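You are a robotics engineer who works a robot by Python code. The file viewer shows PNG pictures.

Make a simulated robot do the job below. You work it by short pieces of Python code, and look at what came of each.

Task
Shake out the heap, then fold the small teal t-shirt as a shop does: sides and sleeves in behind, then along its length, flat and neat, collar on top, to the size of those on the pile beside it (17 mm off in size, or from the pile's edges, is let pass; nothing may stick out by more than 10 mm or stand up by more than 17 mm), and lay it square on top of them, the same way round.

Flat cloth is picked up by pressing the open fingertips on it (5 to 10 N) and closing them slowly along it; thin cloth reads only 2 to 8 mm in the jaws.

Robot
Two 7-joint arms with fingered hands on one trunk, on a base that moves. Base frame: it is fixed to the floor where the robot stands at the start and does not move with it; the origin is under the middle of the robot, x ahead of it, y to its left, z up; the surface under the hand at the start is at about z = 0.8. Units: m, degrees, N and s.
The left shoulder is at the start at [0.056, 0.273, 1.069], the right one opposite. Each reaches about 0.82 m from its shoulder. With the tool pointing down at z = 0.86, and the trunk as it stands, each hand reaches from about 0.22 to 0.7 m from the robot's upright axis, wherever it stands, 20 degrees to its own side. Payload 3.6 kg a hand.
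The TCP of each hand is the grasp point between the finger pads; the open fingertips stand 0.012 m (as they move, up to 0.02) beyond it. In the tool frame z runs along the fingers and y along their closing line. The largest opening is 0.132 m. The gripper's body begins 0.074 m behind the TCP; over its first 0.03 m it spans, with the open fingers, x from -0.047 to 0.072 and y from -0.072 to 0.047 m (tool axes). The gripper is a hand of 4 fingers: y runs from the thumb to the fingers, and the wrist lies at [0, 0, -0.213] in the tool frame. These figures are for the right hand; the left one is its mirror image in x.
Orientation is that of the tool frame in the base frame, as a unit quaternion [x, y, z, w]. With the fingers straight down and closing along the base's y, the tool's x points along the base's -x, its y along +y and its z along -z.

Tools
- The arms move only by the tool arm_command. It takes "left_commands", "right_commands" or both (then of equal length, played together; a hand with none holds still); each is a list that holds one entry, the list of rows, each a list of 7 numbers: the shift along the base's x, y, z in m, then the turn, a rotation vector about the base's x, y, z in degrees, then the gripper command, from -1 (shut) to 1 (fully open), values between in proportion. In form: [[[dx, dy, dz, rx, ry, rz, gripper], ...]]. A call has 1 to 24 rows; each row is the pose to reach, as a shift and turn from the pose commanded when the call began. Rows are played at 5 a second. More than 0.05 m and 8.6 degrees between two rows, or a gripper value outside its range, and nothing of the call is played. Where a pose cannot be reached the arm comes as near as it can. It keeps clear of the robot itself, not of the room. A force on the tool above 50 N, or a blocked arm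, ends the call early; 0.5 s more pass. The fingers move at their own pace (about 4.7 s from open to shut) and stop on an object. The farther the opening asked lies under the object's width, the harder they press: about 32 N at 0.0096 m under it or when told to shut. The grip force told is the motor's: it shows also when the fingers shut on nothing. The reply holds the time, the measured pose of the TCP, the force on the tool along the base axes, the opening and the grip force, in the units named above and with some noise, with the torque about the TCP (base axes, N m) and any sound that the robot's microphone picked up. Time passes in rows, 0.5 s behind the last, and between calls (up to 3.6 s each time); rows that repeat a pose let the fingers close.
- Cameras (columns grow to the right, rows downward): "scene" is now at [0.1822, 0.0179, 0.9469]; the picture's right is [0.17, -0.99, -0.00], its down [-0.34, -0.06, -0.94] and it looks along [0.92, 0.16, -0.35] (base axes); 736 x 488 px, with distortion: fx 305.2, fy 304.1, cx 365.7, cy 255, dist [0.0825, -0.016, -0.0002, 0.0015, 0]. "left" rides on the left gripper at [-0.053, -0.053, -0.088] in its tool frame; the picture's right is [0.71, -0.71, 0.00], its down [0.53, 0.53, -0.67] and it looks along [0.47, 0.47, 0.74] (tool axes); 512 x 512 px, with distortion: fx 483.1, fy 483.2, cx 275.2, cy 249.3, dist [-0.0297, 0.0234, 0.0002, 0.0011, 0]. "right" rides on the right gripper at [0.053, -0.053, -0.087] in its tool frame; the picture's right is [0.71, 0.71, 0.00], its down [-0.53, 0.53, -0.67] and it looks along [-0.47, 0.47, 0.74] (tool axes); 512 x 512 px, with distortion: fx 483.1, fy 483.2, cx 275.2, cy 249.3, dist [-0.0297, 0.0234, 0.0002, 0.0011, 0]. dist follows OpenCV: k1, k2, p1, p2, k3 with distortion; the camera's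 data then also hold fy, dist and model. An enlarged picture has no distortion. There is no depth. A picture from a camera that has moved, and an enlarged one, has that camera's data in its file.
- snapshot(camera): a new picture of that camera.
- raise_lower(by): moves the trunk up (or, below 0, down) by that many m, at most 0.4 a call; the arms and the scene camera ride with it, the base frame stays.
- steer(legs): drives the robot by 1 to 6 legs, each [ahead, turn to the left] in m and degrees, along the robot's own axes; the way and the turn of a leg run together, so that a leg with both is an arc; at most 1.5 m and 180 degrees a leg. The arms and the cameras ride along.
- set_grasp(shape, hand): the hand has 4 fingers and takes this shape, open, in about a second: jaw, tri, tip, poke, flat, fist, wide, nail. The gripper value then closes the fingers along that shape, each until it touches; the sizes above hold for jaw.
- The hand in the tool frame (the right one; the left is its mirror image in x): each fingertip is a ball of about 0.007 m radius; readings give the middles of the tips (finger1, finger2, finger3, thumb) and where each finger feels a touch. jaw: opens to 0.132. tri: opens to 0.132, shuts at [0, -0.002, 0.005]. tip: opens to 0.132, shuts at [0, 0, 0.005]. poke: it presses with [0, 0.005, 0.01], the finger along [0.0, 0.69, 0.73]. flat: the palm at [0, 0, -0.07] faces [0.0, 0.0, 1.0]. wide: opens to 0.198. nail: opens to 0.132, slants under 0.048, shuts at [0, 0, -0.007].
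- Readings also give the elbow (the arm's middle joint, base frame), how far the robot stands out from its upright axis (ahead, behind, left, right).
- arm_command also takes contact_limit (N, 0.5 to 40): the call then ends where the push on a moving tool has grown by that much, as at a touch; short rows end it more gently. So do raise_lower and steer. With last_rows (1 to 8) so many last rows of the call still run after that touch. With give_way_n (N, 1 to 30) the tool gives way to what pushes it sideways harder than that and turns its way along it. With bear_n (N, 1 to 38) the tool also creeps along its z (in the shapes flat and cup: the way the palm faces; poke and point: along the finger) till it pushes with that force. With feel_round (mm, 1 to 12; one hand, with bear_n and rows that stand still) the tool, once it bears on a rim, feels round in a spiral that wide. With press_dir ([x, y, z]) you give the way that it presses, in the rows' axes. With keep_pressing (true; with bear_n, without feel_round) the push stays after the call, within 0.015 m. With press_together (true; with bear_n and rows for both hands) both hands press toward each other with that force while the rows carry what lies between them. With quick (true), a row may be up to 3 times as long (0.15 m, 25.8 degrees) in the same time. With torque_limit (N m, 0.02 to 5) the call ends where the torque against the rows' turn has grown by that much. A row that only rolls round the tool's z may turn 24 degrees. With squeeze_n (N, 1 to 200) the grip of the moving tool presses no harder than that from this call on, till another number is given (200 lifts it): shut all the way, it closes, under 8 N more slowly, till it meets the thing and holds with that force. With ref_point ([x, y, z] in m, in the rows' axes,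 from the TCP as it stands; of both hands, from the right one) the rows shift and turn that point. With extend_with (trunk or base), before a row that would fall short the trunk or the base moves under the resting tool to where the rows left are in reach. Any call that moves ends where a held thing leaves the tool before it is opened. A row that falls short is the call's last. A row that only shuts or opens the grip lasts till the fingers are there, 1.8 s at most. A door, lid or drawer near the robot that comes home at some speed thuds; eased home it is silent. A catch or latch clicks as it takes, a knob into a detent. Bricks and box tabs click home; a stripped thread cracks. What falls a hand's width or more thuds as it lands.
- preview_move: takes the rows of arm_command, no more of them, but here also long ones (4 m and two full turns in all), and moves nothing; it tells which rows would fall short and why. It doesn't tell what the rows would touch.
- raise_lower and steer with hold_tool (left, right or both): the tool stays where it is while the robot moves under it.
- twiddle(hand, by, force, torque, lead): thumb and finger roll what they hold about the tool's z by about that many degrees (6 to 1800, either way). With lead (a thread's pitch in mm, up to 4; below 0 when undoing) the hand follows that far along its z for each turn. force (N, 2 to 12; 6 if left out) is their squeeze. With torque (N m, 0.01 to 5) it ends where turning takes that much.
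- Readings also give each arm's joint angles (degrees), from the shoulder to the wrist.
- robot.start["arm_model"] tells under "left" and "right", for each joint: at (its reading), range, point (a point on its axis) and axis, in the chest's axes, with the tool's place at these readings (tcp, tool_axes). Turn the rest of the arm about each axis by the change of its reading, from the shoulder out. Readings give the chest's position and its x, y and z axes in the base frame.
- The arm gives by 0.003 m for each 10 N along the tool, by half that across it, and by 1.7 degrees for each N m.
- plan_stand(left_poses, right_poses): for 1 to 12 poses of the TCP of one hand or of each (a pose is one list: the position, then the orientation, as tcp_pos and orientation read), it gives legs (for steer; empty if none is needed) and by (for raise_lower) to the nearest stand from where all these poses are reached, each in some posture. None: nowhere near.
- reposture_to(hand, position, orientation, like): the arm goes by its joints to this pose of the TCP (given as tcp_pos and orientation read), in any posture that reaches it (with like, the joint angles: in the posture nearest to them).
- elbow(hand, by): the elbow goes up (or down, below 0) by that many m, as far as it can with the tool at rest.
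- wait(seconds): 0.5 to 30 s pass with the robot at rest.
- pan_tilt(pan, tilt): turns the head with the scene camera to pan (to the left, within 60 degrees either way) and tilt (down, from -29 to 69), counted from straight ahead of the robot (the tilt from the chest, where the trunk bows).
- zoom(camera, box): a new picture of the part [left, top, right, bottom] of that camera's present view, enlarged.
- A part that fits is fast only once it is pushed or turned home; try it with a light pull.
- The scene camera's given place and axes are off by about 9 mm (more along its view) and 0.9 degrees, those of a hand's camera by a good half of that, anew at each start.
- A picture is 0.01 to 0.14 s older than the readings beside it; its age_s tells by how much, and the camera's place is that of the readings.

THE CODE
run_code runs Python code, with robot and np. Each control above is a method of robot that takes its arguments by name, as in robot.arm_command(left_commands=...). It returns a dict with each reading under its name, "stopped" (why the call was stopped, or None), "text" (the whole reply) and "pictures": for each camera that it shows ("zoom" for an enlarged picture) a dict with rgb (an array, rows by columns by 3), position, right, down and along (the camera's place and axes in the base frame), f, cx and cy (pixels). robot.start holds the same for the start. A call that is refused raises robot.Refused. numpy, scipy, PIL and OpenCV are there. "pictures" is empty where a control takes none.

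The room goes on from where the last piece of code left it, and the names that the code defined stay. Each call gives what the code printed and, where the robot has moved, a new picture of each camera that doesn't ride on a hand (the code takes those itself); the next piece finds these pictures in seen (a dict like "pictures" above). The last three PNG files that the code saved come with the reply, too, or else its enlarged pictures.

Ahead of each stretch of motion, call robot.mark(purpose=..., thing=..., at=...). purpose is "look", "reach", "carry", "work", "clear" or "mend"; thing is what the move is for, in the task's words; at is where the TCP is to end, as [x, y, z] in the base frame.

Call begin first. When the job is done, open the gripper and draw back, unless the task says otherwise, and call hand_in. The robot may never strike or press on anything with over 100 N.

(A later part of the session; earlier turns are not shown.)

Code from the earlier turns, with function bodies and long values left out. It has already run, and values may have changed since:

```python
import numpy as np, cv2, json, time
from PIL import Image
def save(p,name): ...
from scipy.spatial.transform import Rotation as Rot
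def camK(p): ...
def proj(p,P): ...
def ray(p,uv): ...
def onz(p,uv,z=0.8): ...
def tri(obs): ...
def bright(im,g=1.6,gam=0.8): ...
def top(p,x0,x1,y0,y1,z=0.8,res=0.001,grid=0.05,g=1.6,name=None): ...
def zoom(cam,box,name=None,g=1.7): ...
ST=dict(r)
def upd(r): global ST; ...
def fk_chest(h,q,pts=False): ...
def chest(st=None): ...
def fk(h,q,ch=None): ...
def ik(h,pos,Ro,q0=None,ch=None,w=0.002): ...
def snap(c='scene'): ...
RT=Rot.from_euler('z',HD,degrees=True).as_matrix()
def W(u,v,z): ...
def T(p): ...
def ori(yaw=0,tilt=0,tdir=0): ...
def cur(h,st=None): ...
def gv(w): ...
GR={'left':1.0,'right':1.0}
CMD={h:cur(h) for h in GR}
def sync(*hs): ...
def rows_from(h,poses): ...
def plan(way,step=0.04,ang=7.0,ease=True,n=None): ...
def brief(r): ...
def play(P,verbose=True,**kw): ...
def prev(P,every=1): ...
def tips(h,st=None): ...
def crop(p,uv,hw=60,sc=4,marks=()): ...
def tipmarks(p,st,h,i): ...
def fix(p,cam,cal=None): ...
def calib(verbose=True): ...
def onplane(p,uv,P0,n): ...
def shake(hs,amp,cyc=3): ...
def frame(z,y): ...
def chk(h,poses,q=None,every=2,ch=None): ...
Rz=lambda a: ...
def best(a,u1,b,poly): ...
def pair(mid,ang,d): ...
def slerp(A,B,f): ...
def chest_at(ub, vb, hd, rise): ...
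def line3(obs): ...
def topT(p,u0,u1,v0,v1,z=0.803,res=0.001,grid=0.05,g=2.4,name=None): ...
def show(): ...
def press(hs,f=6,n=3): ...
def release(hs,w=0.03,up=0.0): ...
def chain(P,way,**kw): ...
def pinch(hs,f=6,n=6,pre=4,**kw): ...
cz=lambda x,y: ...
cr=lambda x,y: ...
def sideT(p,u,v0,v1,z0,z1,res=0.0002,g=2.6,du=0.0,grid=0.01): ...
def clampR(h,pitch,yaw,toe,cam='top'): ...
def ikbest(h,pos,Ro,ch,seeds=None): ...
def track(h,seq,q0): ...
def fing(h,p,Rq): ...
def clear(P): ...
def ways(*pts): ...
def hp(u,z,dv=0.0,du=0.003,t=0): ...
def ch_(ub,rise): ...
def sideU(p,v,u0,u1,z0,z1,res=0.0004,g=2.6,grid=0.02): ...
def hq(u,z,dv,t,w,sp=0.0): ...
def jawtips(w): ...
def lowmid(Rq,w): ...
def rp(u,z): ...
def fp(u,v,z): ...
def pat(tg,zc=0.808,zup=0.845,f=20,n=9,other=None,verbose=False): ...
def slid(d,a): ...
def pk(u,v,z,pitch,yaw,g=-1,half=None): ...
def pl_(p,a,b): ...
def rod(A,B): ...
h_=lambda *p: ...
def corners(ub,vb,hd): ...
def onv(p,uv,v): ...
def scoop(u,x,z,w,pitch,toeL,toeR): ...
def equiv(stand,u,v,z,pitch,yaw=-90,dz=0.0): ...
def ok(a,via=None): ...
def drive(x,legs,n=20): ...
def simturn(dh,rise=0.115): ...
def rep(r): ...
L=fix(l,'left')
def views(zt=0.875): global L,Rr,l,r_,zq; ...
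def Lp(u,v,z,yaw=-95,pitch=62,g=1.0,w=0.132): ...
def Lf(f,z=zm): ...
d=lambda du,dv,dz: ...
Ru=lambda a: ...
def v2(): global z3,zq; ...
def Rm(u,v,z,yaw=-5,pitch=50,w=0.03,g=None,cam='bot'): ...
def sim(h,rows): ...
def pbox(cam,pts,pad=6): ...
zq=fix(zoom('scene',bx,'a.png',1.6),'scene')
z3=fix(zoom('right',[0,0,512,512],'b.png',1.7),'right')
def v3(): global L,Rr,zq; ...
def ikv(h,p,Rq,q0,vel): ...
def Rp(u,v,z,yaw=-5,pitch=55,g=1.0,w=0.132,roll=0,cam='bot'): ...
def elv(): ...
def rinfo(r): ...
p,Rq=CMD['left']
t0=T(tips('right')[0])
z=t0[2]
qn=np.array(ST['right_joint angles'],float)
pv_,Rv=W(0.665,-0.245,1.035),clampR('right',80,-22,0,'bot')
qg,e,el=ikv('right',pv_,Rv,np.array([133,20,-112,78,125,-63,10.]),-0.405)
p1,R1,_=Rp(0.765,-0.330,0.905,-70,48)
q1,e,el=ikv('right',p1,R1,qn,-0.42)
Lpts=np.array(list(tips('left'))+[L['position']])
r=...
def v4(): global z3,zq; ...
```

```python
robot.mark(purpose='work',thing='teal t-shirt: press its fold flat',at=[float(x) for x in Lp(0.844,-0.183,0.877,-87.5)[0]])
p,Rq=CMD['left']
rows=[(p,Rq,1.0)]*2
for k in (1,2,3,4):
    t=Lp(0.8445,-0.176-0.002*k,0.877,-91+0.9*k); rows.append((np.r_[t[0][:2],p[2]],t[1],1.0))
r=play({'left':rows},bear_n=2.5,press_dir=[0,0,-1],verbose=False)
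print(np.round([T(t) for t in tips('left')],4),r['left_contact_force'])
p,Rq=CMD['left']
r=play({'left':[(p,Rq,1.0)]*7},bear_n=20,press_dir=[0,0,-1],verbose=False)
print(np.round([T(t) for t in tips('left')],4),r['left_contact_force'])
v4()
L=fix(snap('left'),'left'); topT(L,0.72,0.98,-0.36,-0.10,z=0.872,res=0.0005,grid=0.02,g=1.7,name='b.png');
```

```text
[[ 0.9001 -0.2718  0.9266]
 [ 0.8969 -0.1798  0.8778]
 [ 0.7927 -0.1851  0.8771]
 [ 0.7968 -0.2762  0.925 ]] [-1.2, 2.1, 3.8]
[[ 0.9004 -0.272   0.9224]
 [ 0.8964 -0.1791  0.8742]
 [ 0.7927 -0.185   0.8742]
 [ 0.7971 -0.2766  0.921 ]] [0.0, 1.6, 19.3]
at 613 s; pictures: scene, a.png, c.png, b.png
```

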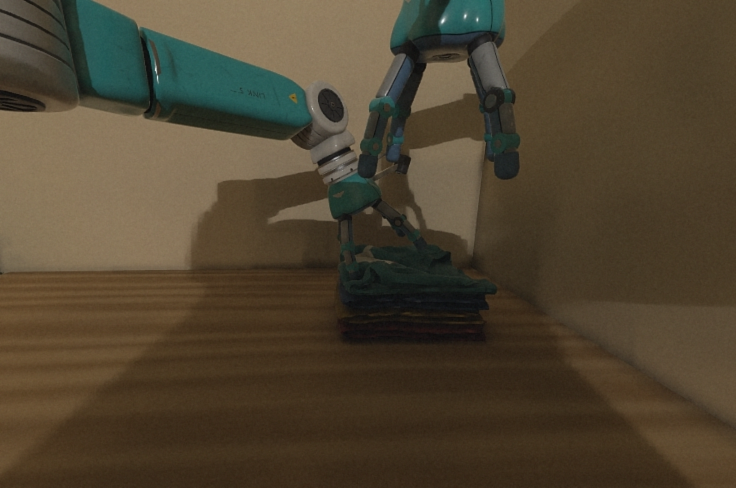

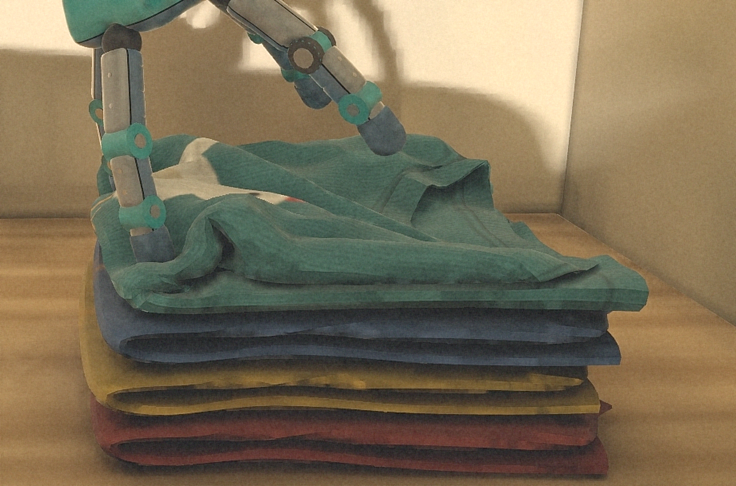

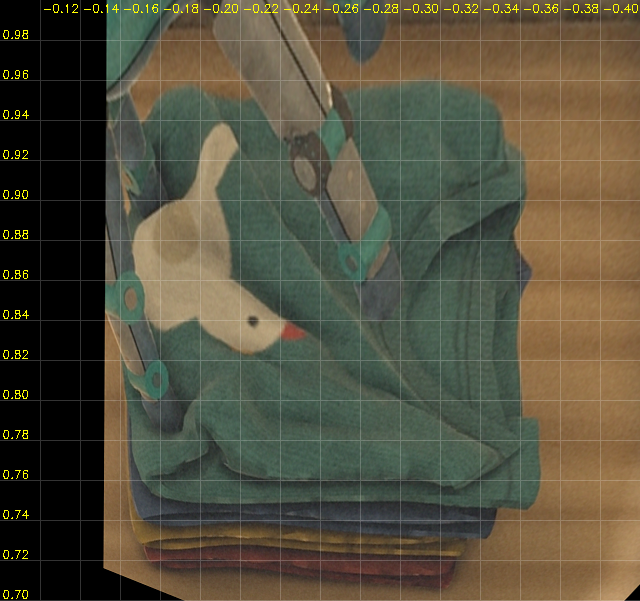

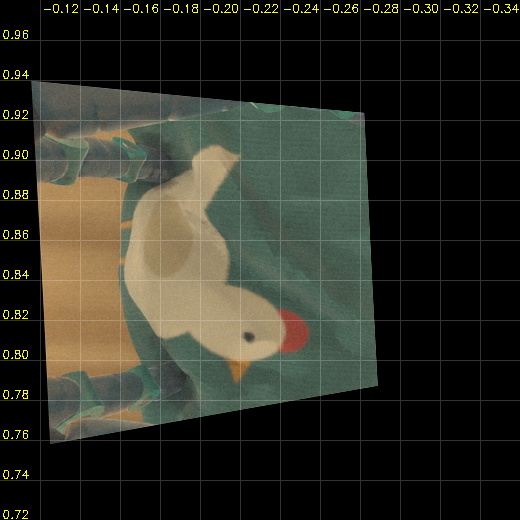

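```python
qn=np.array(ST['right_joint angles'],float)
p1,R1,_=Rp(0.762,-0.305,0.908,-60,48)
q1,e,el=ikv('right',p1,R1,np.array([117,15.5,-114,72,88,-78,76.]),-0.405); print(q1.round(1),e,el)
pL,RL=cur('left')
def handpts(P_,R_,h):
    sx=1 if h=='right' else -1
    out=[]
    for t in jawtips(0.132):
        b=np.r_[t[:2]/np.linalg.norm(t[:2])*0.035,-0.085]
        out+=[P_+R_@(t+(b-t)*s) for s in (0,0.25,0.5,0.75,1)]
    out+=[P_+R_@np.array([0.053*sx,-0.053,-0.097])]
    return np.array(out)
LP=handpts(pL,RL,'left')
for f in np.linspace(0,1,9):
    P_,R_,pts=fk('right',qn+(q1-qn)*f)
    D=np.linalg.norm(handpts(P_,R_,'right')[:,None]-LP[None],axis=2)
    print(T(P_+R_@jawtips(0.132)[0]).round(3),T(pts[3]).round(3),D.min().round(3),np.unravel_index(D.argmin(),D.shape))
```

```text
[ 121.7   16.5 -120.    76.8   94.5  -75.    79.4] 5.502373797068596e-09 [ 0.47555018 -0.40500007  1.24741847]
[ 0.637 -0.178  1.023] [ 0.424 -0.417  1.33 ] 0.104 (np.int64(5), np.int64(19))
[ 0.654 -0.194  1.004] [ 0.432 -0.416  1.321] 0.091 (np.int64(5), np.int64(18))
[ 0.67  -0.21   0.985] [ 0.439 -0.414  1.311] 0.082 (np.int64(5), np.int64(18))
[ 0.686 -0.227  0.968] [ 0.446 -0.413  1.301] 0.077 (np.int64(5), np.int64(17))
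[ 0.702 -0.244  0.953] [ 0.453 -0.411  1.291] 0.078 (np.int64(5), np.int64(16))
[ 0.718 -0.26   0.939] [ 0.459 -0.41   1.28 ] 0.083 (np.int64(5), np.int64(15))
[ 0.733 -0.276  0.927] [ 0.465 -0.408  1.27 ] 0.065 (np.int64(0), np.int64(15))
[ 0.748 -0.291  0.916] [ 0.471 -0.407  1.259] 0.052 (np.int64(0), np.int64(15))
[ 0.762 -0.305  0.908] [ 0.476 -0.405  1.247] 0.047 (np.int64(0), np.int64(15))
at 613 s; pictures: none, as the robot has not moved
```

```python
robot.mark(purpose='reach',thing='near shoulder of the teal t-shirt',at=[float(x) for x in Rp(0.767,-0.304,0.88,-61,48)[0]])
r=robot.reposture_to(hand='right',position=[float(x) for x in p1],orientation=[float(x) for x in Rot.from_matrix(R1).as_quat()],like=[float(x) for x in q1]); upd(r); rinfo(r)
CMD['right']=(p1,R1)
if elv()>-0.425:
    r=play({'right':[Rp(0.765,-0.304,0.897,-61,48),Rp(0.767,-0.304,0.887,-62,48),Rp(0.767,-0.304,0.880,-62,48)]},verbose=False); rinfo(r)
print(r['left_contact_force'])
zq=fix(zoom('scene',[312,215,523,335],'a.png',1.7),'scene')
z1=fix(zoom('scene',[425,255,505,310],'c.png',1.9),'scene')
```

```text
tip [ 0.7604 -0.3066  0.9079] F [0.1, 0.4, 0.0] elbow v -0.414 q [120.2, 17.9, -116.7, 77.3, 91.7, -78.0, 79.6] [] None
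tip [ 0.7656 -0.3054  0.8808] F [0.1, 0.1, 1.2] elbow v -0.407 q [116.9, 15.2, -117.3, 74.1, 90.8, -77.8, 81.5] [] None
[1.2, 1.8, 19.3]
at 617 s; pictures: scene, a.png, c.png
```

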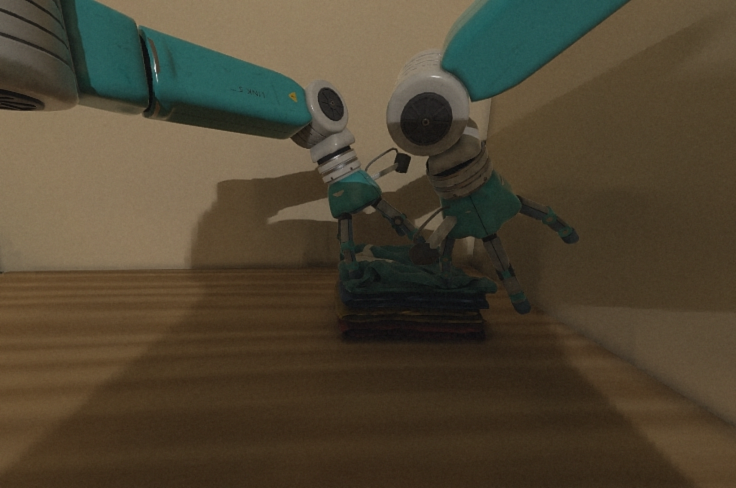

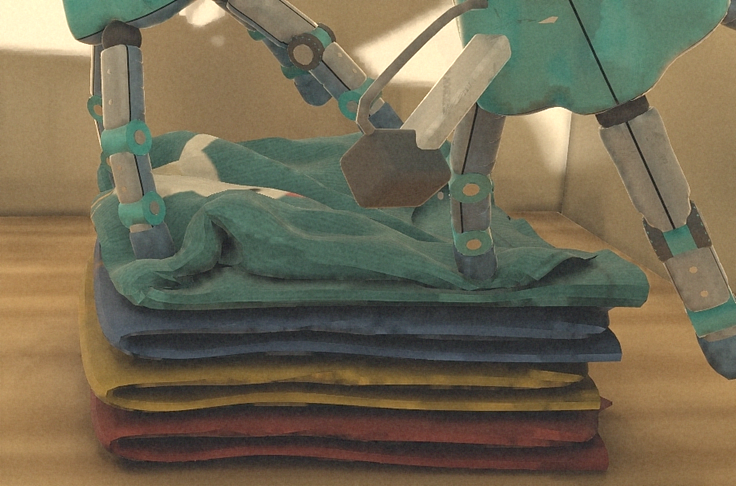

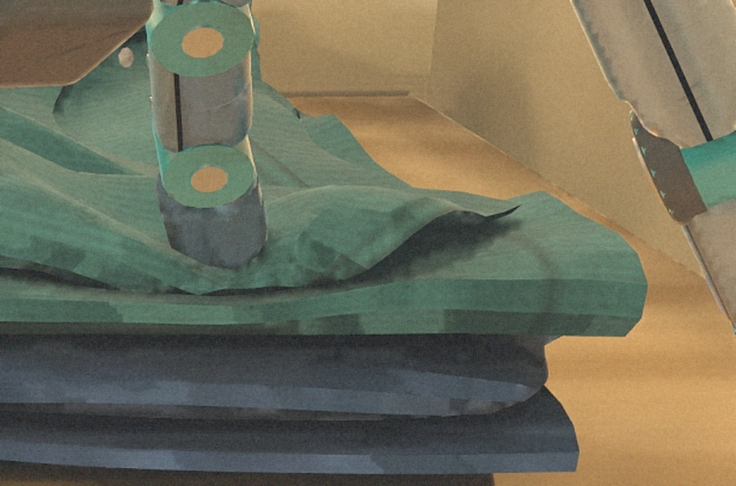

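```python
robot.mark(purpose='work',thing='teal t-shirt: smooth the near shoulder out to the hem',at=[float(x) for x in Rp(0.764,-0.329,0.879,-71,48)[0]])
z=0.880
r=play({'right':[Rp(0.767-0.0004*k,-0.304-0.004*k,z,-62-1.5*k,48) for k in (1,2,3,4,5,6)]},verbose=False,bear_n=2.5,press_dir=[0,0,-1]); rinfo(r); print(r['left_contact_force'])
zq=fix(zoom('scene',[312,215,523,335],'a.png',1.7),'scene')
z1=fix(zoom('scene',[425,255,505,310],'c.png',1.9),'scene')
L=fix(snap('left'),'left'); Image.fromarray(bright(L['rgb'],1.7)).save('b.png')
```

```text
tip [ 0.7626 -0.3281  0.8792] F [0.3, 1.1, 1.3] elbow v -0.413 q [115.7, 15.6, -117.4, 72.0, 93.8, -82.0, 85.7] [] None
[1.2, 1.3, 19.9]
at 620 s; pictures: scene, a.png, c.png, b.png
```

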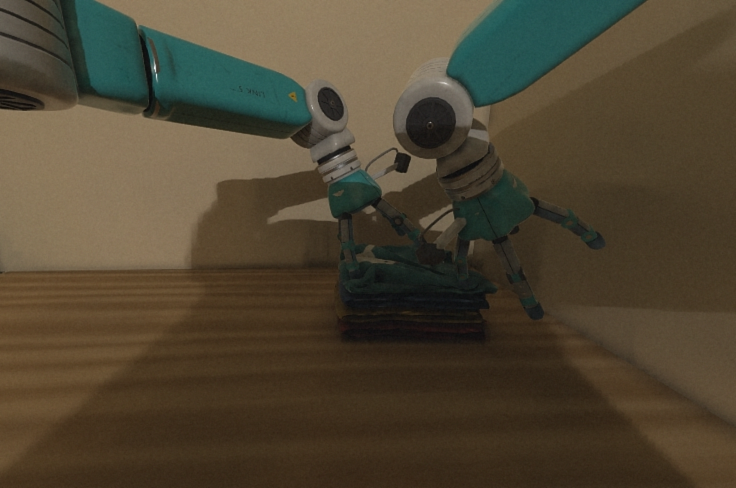

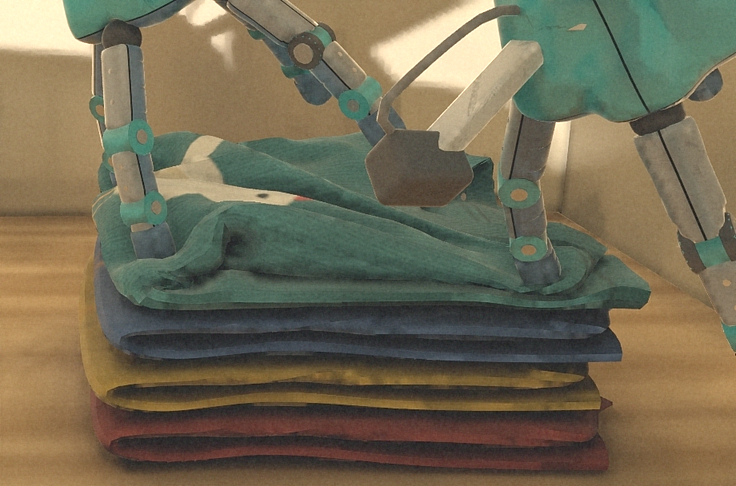

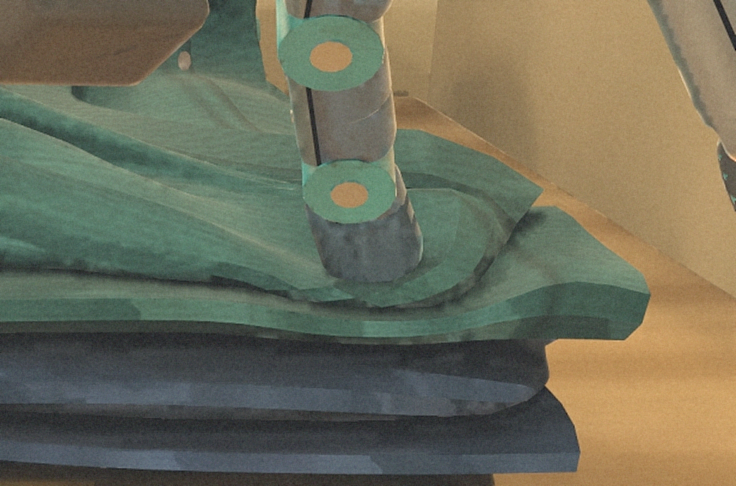

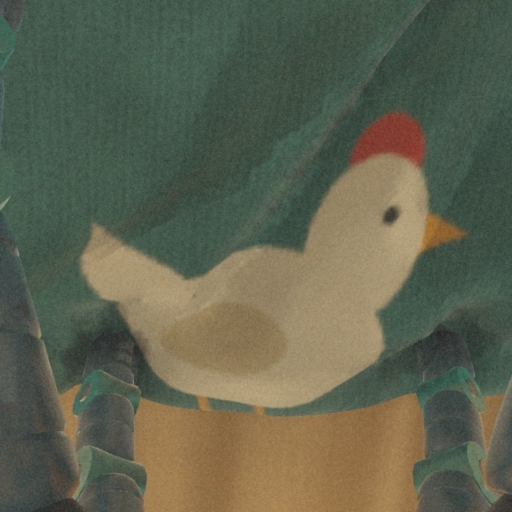

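```python
z4=fix(zoom('scene',[335,255,415,308],'a.png',2.2),'scene')
z6=fix(zoom('left',[256,60,512,400],'b.png',2.2),'left')
```

```text
at 620 s; pictures: a.png, b.png
```

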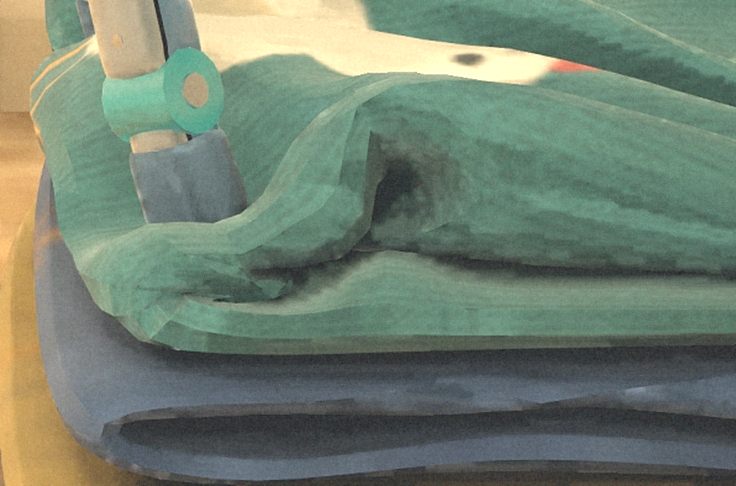

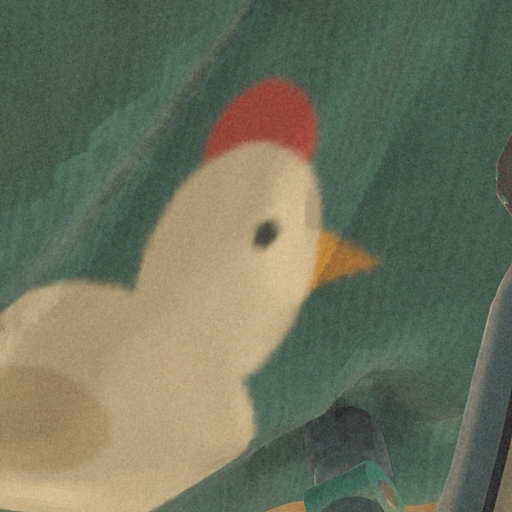

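```python
robot.mark(purpose='work',thing='teal t-shirt: press the near shoulder flat',at=[float(x) for x in CMD['right'][0]])
p,Rq=CMD['right']
r=play({'right':[(p,Rq,1.0)]*6},verbose=False,bear_n=10,press_dir=[0,0,-1]); rinfo(r)
qp=np.array([133.3,18.5,-106.9,80.1,128.1,-63.5,1.7])
pp,Rp_,pts=fk('right',qp); print(T(pp),T(pts[3]))
robot.mark(purpose='clear',thing='near shoulder of the teal t-shirt',at=[float(x) for x in pp])
r=play({'right':[Rp(0.764,-0.328,0.892,-71,48),Rp(0.760,-0.326,0.902,-70,48),Rp(0.755,-0.320,0.909,-68,48)]},verbose=False); rinfo(r)
qn=np.array(ST['right_joint angles'],float)
pL,RL=cur('left'); LP=handpts(pL,RL,'left')
for f in np.linspace(0,1,9):
    P_,R_,pts=fk('right',qn+(qp-qn)*f)
    D=np.linalg.norm(handpts(P_,R_,'right')[:,None]-LP[None],axis=2)
    print(T(P_+R_@jawtips(0.132)[0]).round(3),T(pts[3]).round(3),D.min().round(3),np.unravel_index(D.argmin(),D.shape))
```

```text
tip [ 0.7637 -0.3286  0.8764] F [-2.4, 0.4, 9.2] elbow v -0.413 q [115.3, 15.8, -117.3, 72.3, 93.2, -81.4, 86.3] [] None
[ 0.64917582 -0.17025626  1.01421336] [ 0.43910613 -0.3857658   1.30805926]
tip [ 0.7549 -0.3211  0.9034] F [0.2, 0.3, -0.3] elbow v -0.417 q [118.4, 17.7, -115.6, 75.5, 93.7, -83.5, 83.9] [] None
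[ 0.754 -0.321  0.905] [ 0.481 -0.416  1.233] 0.065 (np.int64(0), np.int64(15))
[ 0.736 -0.292  0.909] [ 0.477 -0.413  1.243] 0.065 (np.int64(0), np.int64(15))
[ 0.717 -0.264  0.916] [ 0.473 -0.409  1.253] 0.07 (np.int64(5), np.int64(15))
[ 0.696 -0.237  0.926] [ 0.468 -0.405  1.262] 0.053 (np.int64(5), np.int64(16))
[ 0.674 -0.211  0.937] [ 0.463 -0.401  1.272] 0.052 (np.int64(5), np.int64(17))
[ 0.652 -0.188  0.951] [ 0.458 -0.398  1.281] 0.069 (np.int64(5), np.int64(18))
[ 0.631 -0.168  0.966] [ 0.452 -0.394  1.29 ] 0.092 (np.int64(5), np.int64(4))
[ 0.61  -0.149  0.981] [ 0.446 -0.39   1.299] 0.108 (np.int64(10), np.int64(18))
[ 0.59  -0.133  0.997] [ 0.44  -0.386  1.308] 0.114 (np.int64(10), np.int64(19))
at 623 s; pictures: scene
```

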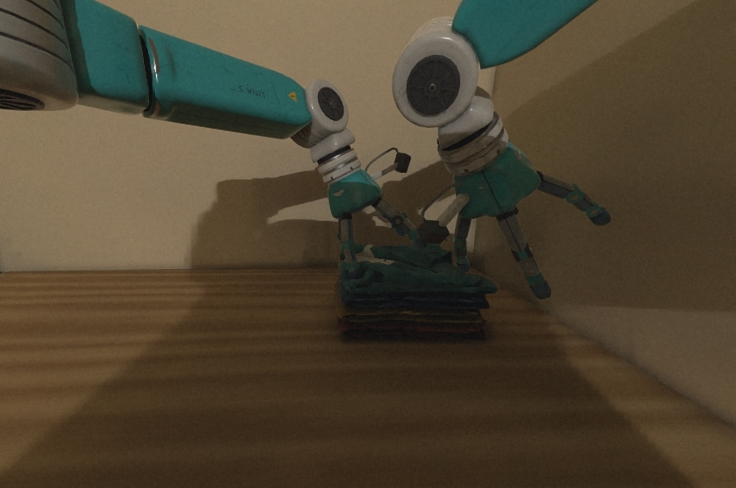

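```python
pk_=W(0.632,-0.168,1.03)
qg,e,el=ikv('right',pk_,Rp_,qp,-0.378); print(qg.round(1),e,el)
r=robot.reposture_to(hand='right',position=[float(x) for x in pk_],orientation=[float(x) for x in Rot.from_matrix(Rp_).as_quat()],like=[float(x) for x in qg]); upd(r); rinfo(r); rep(r)
CMD['right']=(pk_,Rp_)
# where the elbow would be after the turn
e_=T(np.array(ST['right_elbow']))[:2]-np.array([0.202,-0.136])
a=np.radians(-10.5); e2=np.array([[np.cos(a),-np.sin(a)],[np.sin(a),np.cos(a)]])@e_
print('elbow after turn',e2+[0.207,-0.12],'worst',e2+[0.202,-0.136])
```

```text
[ 139.3   19.1 -110.4   83.4  134.5  -61.     0.5] 6.787128519328473e-09 [ 0.41957926 -0.37800008  1.33265788]
tip [ 0.5712 -0.1303  1.0128] F [0.0, 0.1, -0.3] elbow v -0.382 q [138.6, 19.6, -109.1, 83.5, 133.1, -62.1, 1.3] [] None
base [np.float64(0.202), np.float64(-0.136), -13.8] L [ 0.8468 -0.2265  0.9032] R [ 0.6316 -0.1679  1.0297] elbow [ 0.423 -0.382  1.33 ] [138.6, 19.6, -109.1, 83.5, 133.1, -62.1, 1.3] q4L 43.5 None []
elbow after turn [ 0.37978561 -0.40190186] worst [ 0.37478561 -0.41790186]
at 629 s; pictures: scene
```

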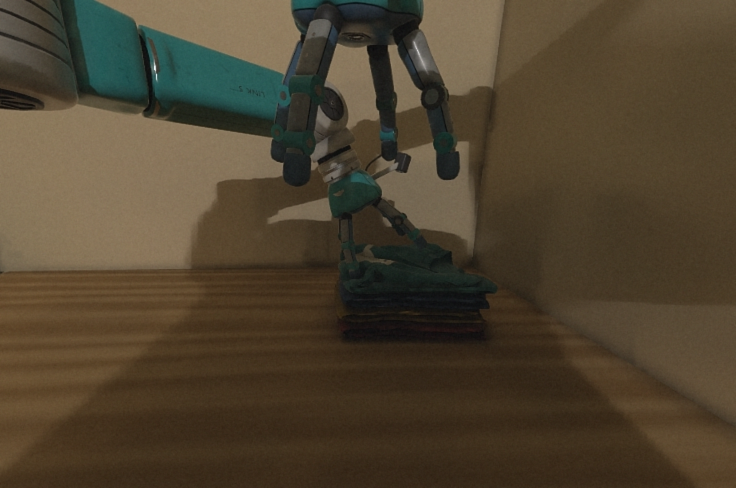

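```python
robot.mark(purpose='clear',thing='fold of the teal t-shirt',at=[float(x) for x in Lp(0.843,-0.178,0.93,-90)[0]])
P=plan({'left':[Lp(0.8445,-0.182,0.895,-87.5),Lp(0.843,-0.178,0.93,-90)]},step=0.015)
r=play(P,verbose=False)
robot.mark(purpose='reach',thing='fold corners of the teal t-shirt',at=[float(x) for x in Lp(0.843,-0.172,0.88,-90)[0]])
r=robot.steer(legs=[[0,-10.5]],hold_tool='left'); upd(r); rep(r); print(r['stopped'],[l for l in r['text'].split('\n') if 'lean' in l or 'bump' in l])
sync('left','right')
def v5():
    global zq,z3,L
    zq=fix(zoom('scene',[245,215,455,355],'a.png',1.6),'scene')
    z3=fix(zoom('right',[60,30,470,440],'b.png',1.7),'right')
    L=fix(snap('left'),'left')
    a=topT(z3,0.72,0.98,-0.42,-0.12,z=0.875,res=0.0005,grid=0.02,g=1.7,name='c.png')
    A_=np.array(Image.open('c.png'))
    topT(L,0.72,0.98,-0.42,-0.12,z=0.875,res=0.0005,grid=0.02,g=1.7,name='t.png')
    B_=np.array(Image.open('t.png')); import os; os.remove('t.png')
    Image.fromarray(np.hstack([A_,B_])).save('c.png')
v5()
```

```text
OFF left 0.01093738757569152 1.13970535395795
base [np.float64(0.208), np.float64(-0.117), -24.5] L [ 0.8404 -0.2208  0.9475] R [ 0.6172 -0.2444  1.0286] elbow [ 0.373 -0.417  1.333] [138.3, 21.6, -108.9, 85.9, 131.7, -61.6, 2.1] q4L 71.0 None []
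None []
at 633 s; pictures: scene, a.png, b.png, c.png
```

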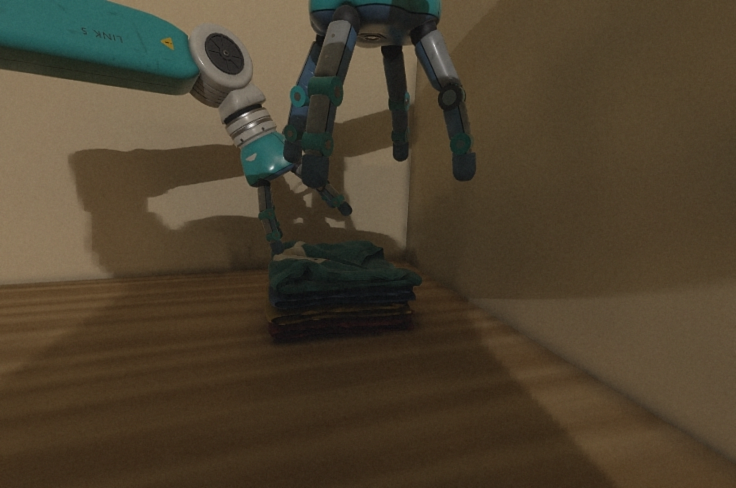

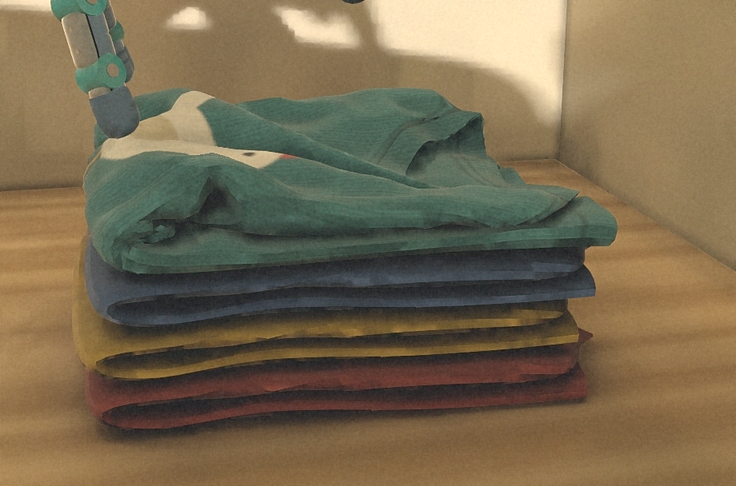

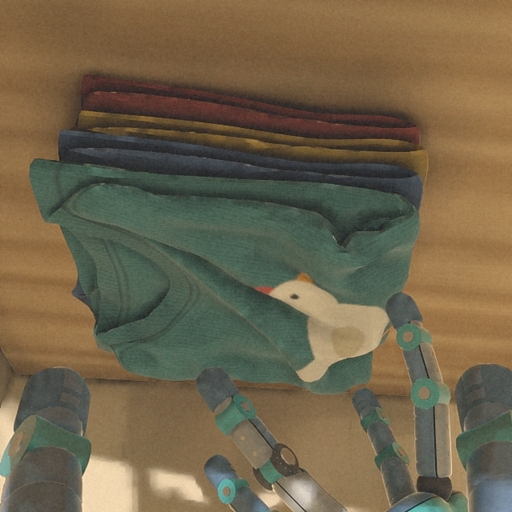

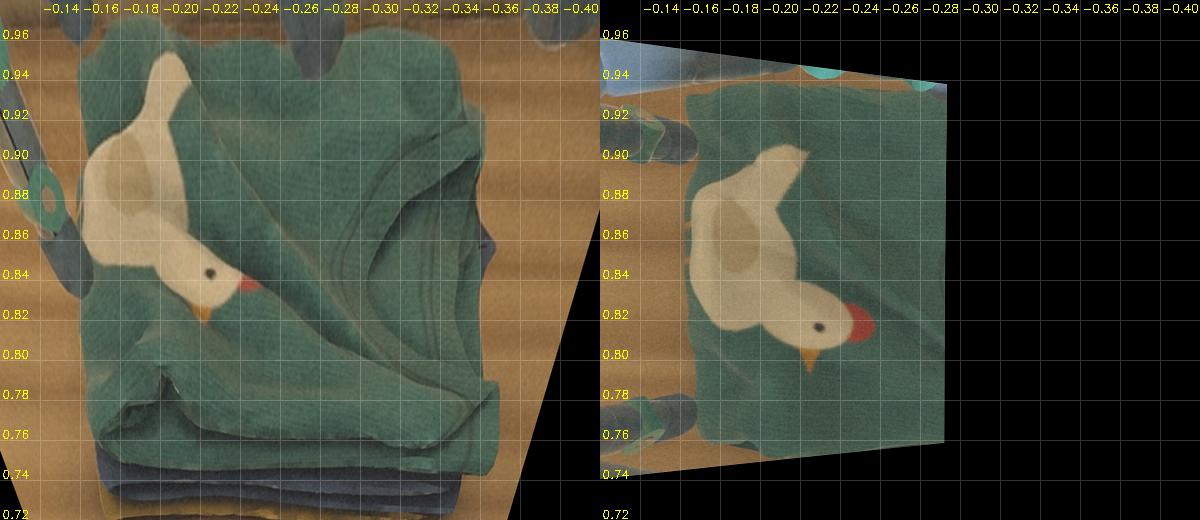

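```python
r=robot.set_grasp(shape='wide',hand='left'); upd(r); GR['left']=1.0
print(r['left_fingertips'],r['left_width']); print(np.round([T(t) for t in tips('left')],4)); rep(r)
v5()
```

```text
[[-0.1013, 0.0002, -0.0144], [-0.0005, 0.1039, -0.018], [0.102, 0.0002, -0.015], [0.0002, -0.103, -0.0181]] 0.1955
[[ 0.911  -0.2772  0.9955]
 [ 0.9145 -0.1489  0.9286]
 [ 0.7687 -0.1502  0.9253]
 [ 0.7663 -0.2755  0.9982]]
base [np.float64(0.208), np.float64(-0.117), -24.5] L [ 0.84   -0.2211  0.9477] R [ 0.6168 -0.2446  1.0285] elbow [ 0.373 -0.417  1.333] [138.3, 21.6, -109.0, 85.9, 131.7, -61.6, 2.1] q4L 71.1 None []
at 634 s; pictures: scene, a.png, b.png, c.png
```

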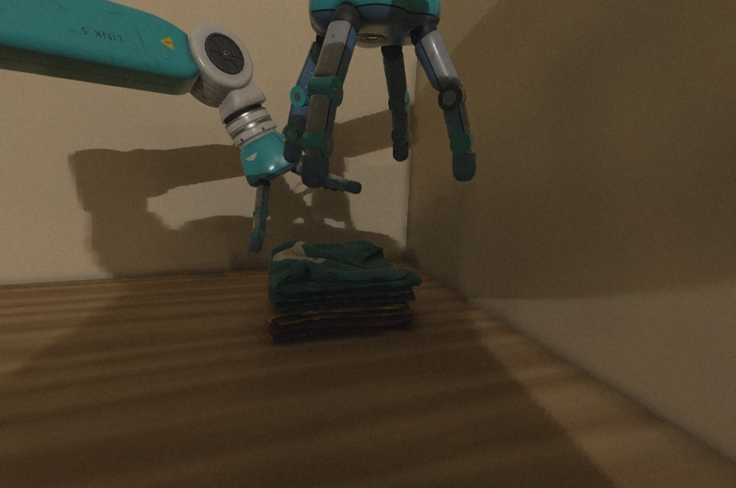

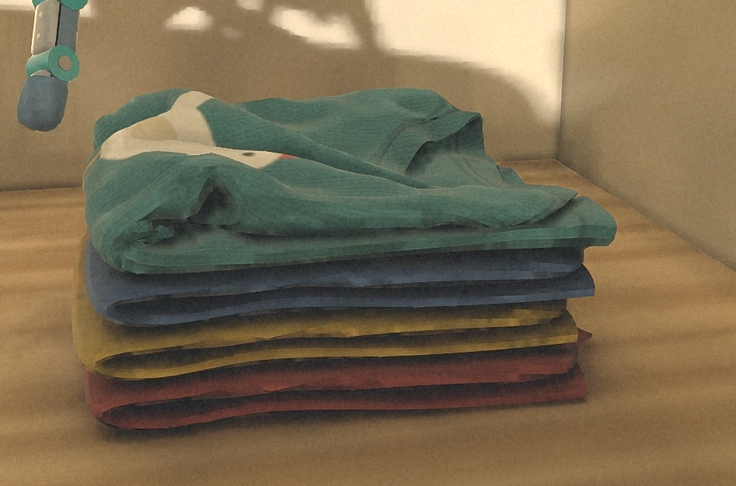

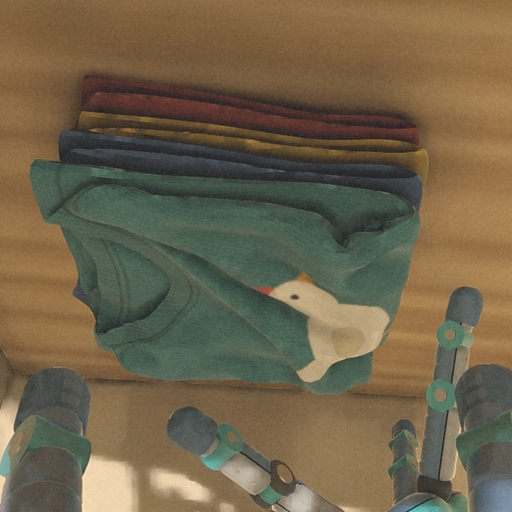

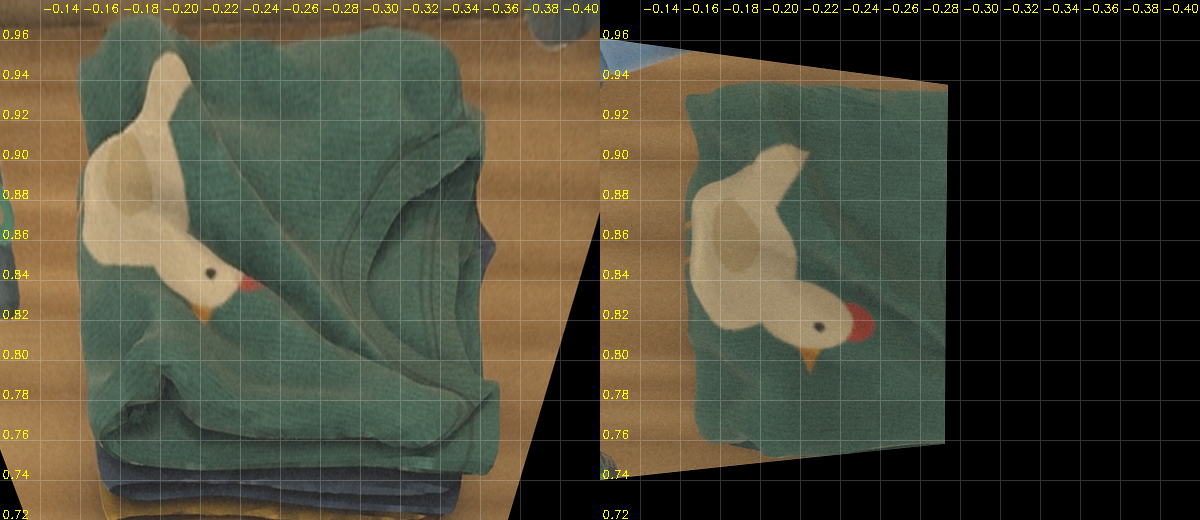

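```python
WT={0.198:(0.103,-0.018)}
def wtip(w):
    ks=sorted(WT); 
    if len(ks)==1: return (0.103-(0.198-w)/2, -0.018+(0.198-w)*0.35)
    return (np.interp(w,ks,[WT[k][0] for k in ks]),np.interp(w,ks,[WT[k][1] for k in ks]))
def Wp(u,v,z,yaw=-90,pitch=45,w=0.198,roll=0):
    Rq=clampR('left',pitch,yaw,0,'top')
    if roll:
        ax=RT@Rz(yaw)@np.array([1.,0,0]); Rq=Rot.from_rotvec(np.radians(roll)*ax).as_matrix()@Rq
    rad,zz=wtip(w)
    o=Rq@np.array([rad/2,rad/2,zz])
    return (W(u,v,z)-o,Rq,float(np.clip(2*w/0.198-1,-1,1)))
t=Wp(0.8416,-0.1495,0.927,-90,62); print(T(t[0]),T(CMD['left'][0]))
way={'left':[Wp(0.843,-0.22,0.935,-91,55,0.19),Wp(0.843,-0.312,0.925,-93,44,0.182)]}
robot.mark(purpose='reach',thing='both shoulders of the teal t-shirt',at=[float(x) for x in Wp(0.843,-0.315,0.882,-93,44,0.182)[0]])
P=plan(way,step=0.025,ang=5)
P2=chain(P,{'left':[Wp(0.843,-0.315,0.88,-93,44,0.182),Wp(0.843,-0.34,0.88,-93,44,0.198)]})
r=prev(P2)
```

```text
[ 0.8416     -0.22225733  0.9452995 ] [ 0.84036454 -0.22077404  0.9475    ]
every row is in reach
left fingertips at the last pose, as now bent (base frame): [[0.959, -0.325, 0.982], [0.953, -0.222, 0.88], [0.809, -0.237, 0.879], [0.814, -0.336, 0.985]]
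at 634 s; pictures: scene
```

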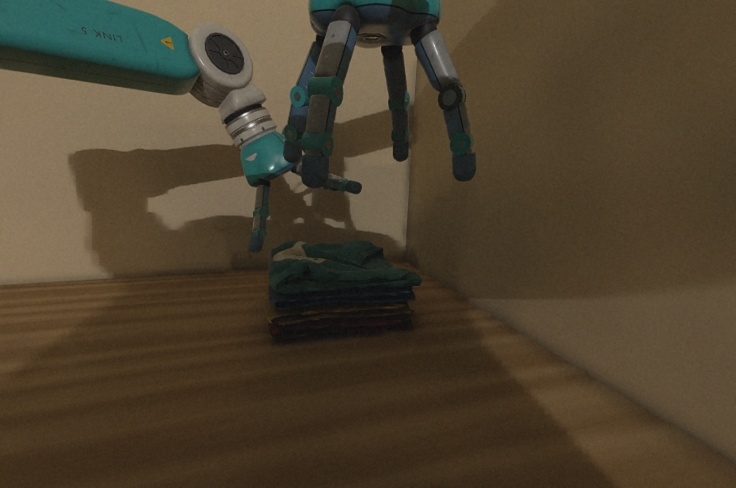

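```python
r=play(P)
print(r['left_fingertips'],r['left_width']); print(np.round([T(t) for t in tips('left')],4))
v5()
```

```text
t=635.6 stopped=None
 left T=[ 0.8399 -0.3678  0.9643] F=[0.3, 0.0, 0.3] w=0.1835 gf=0.1 q=[85.6, 27.3, -60.6, 44.3, -71.0, 58.5, -88.4] elbowT=[0.67 0.01 1.1 ]
 right T=[ 0.617  -0.2446  1.0285] F=[0.0, 0.2, -0.2] w=0.1319 gf=0.0 q=[138.3, 21.6, -109.0, 86.0, 131.7, -61.5, 2.1] elbowT=[ 0.37 -0.42  1.33]
 > left joints allow a turn about the tool's z of: [80.0, -270.0]
 chest [ 0.219 -0.125  1.095]
[[-0.0988, -0.0006, -0.0115], [-0.0007, 0.099, -0.0115], [0.0985, -0.0002, -0.0129], [0.0, -0.0967, -0.0115]] 0.1835
[[ 0.9074 -0.4117  1.0227]
 [ 0.9131 -0.3149  0.922 ]
 [ 0.773  -0.3069  0.9234]
 [ 0.7698 -0.4035  1.0217]]
at 636 s; pictures: scene, a.png, b.png, c.png
```

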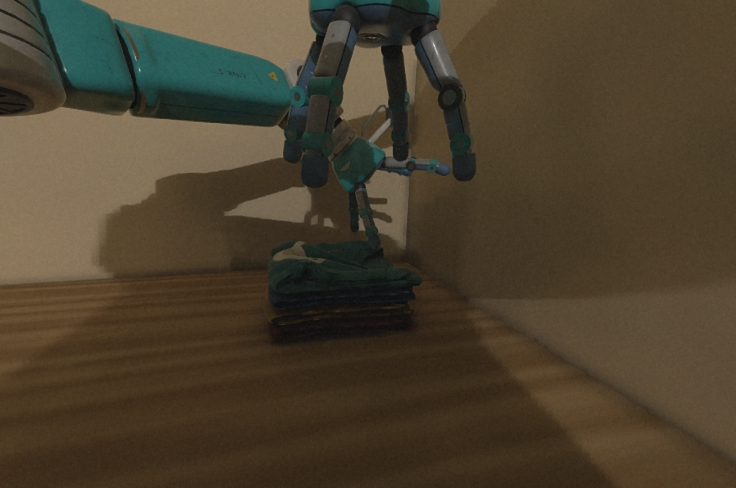

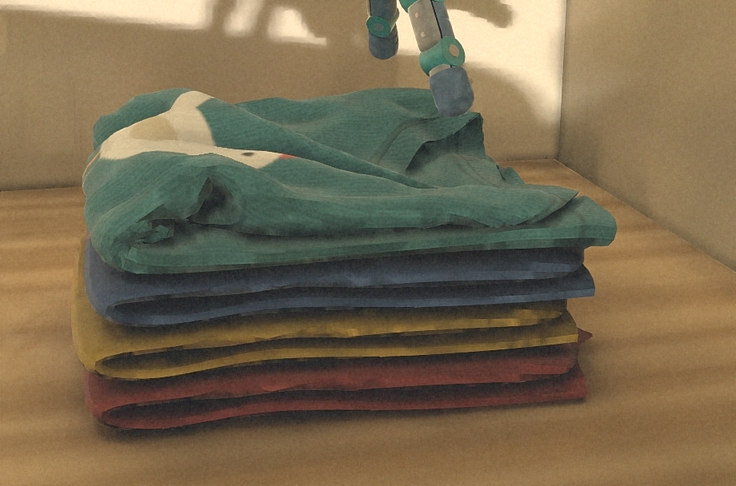

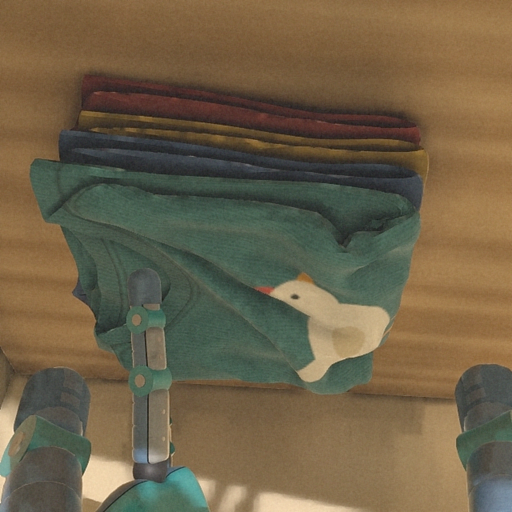

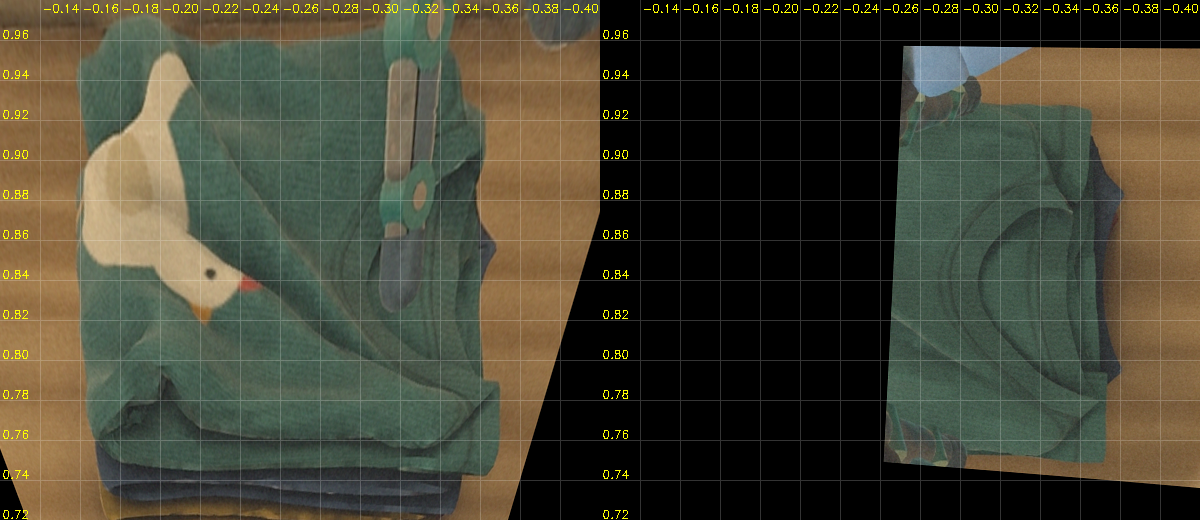

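```python
z6=fix(zoom('left',[30,140,512,512],'a.png',2.0),'left')
topT(z6,0.735,0.945,-0.40,-0.27,z=0.878,res=0.00025,grid=0.01,g=2.2,name='b.png')
print(T(z6['position']))
```

```text
[ 0.84097452 -0.35858817  1.07676182]
at 636 s; pictures: a.png, b.png
```

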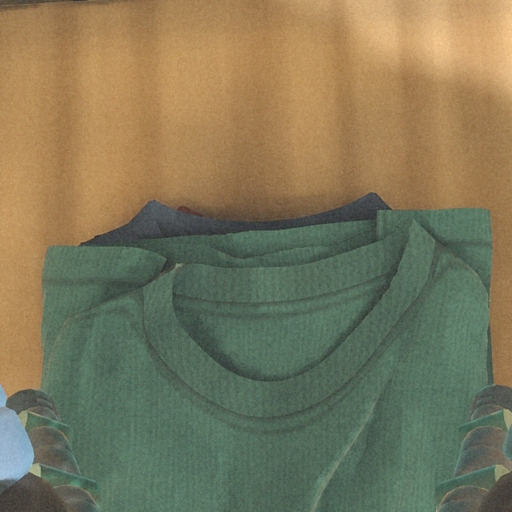

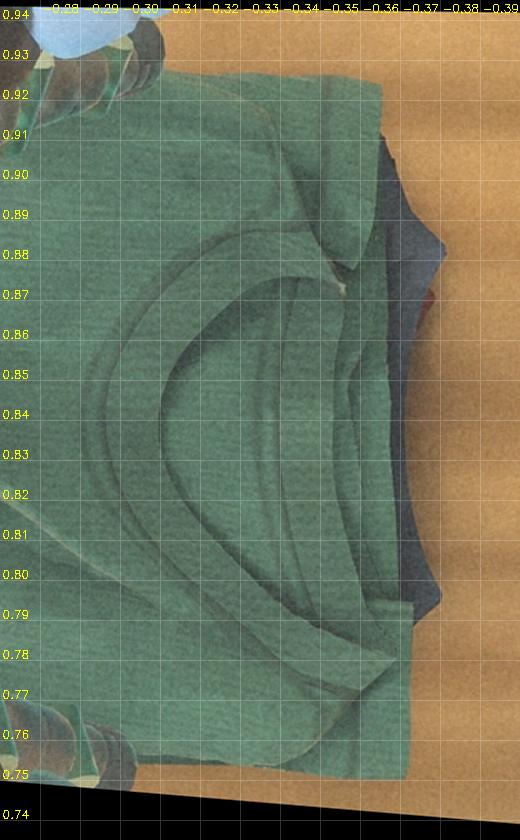

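```python
WT={0.198:(0.103,-0.018),0.182:(0.0988,-0.012),0.15:(0.083,-0.002)}
way={'left':[Wp(0.839,-0.3155,0.905,-90,44,0.182),Wp(0.839,-0.3165,0.884,-89.5,44,0.182)]}
P=plan(way,step=0.008,ang=3)
r=play(P,verbose=False); m0=np.array(r['left_moment']); f0=np.array(r['left_contact_force']); print(f0,m0)
p,Rq=CMD['left']
r=play({'left':[(p,Rq,GR['left'])]*5},bear_n=4,press_dir=[0,0,-1],verbose=False)
def share(r):
    F=RT.T@np.array(r['left_contact_force']); M=RT.T@np.array(r['left_moment']); pc=T(np.array(r['left_tcp_pos'])); tp=np.array([T(t) for t in tips('left')])
    zc=tp[1:3,2].mean()-0.007-pc[2]
    uc=pc[0]+(zc*F[0]-M[1])/max(F[2],0.1)
    print('F',F.round(1),'M',M.round(2),'centre of push u',round(uc,3),'tips',tp[1].round(4),tp[2].round(4),[l for l in r['text'].split('\n') if 'touch' in l or 'lean' in l])
share(r)
v5()
```

```text
[0.2 0.7 1. ] [ 0.03 -0.05  0.  ]
F [-0.2 -0.7  1.9] M [ 0.09 -0.07 -0.03] centre of push u 0.882 tips [ 0.909  -0.3175  0.8811] [ 0.7693 -0.3171  0.8806] []
at 639 s; pictures: scene, a.png, b.png, c.png
```

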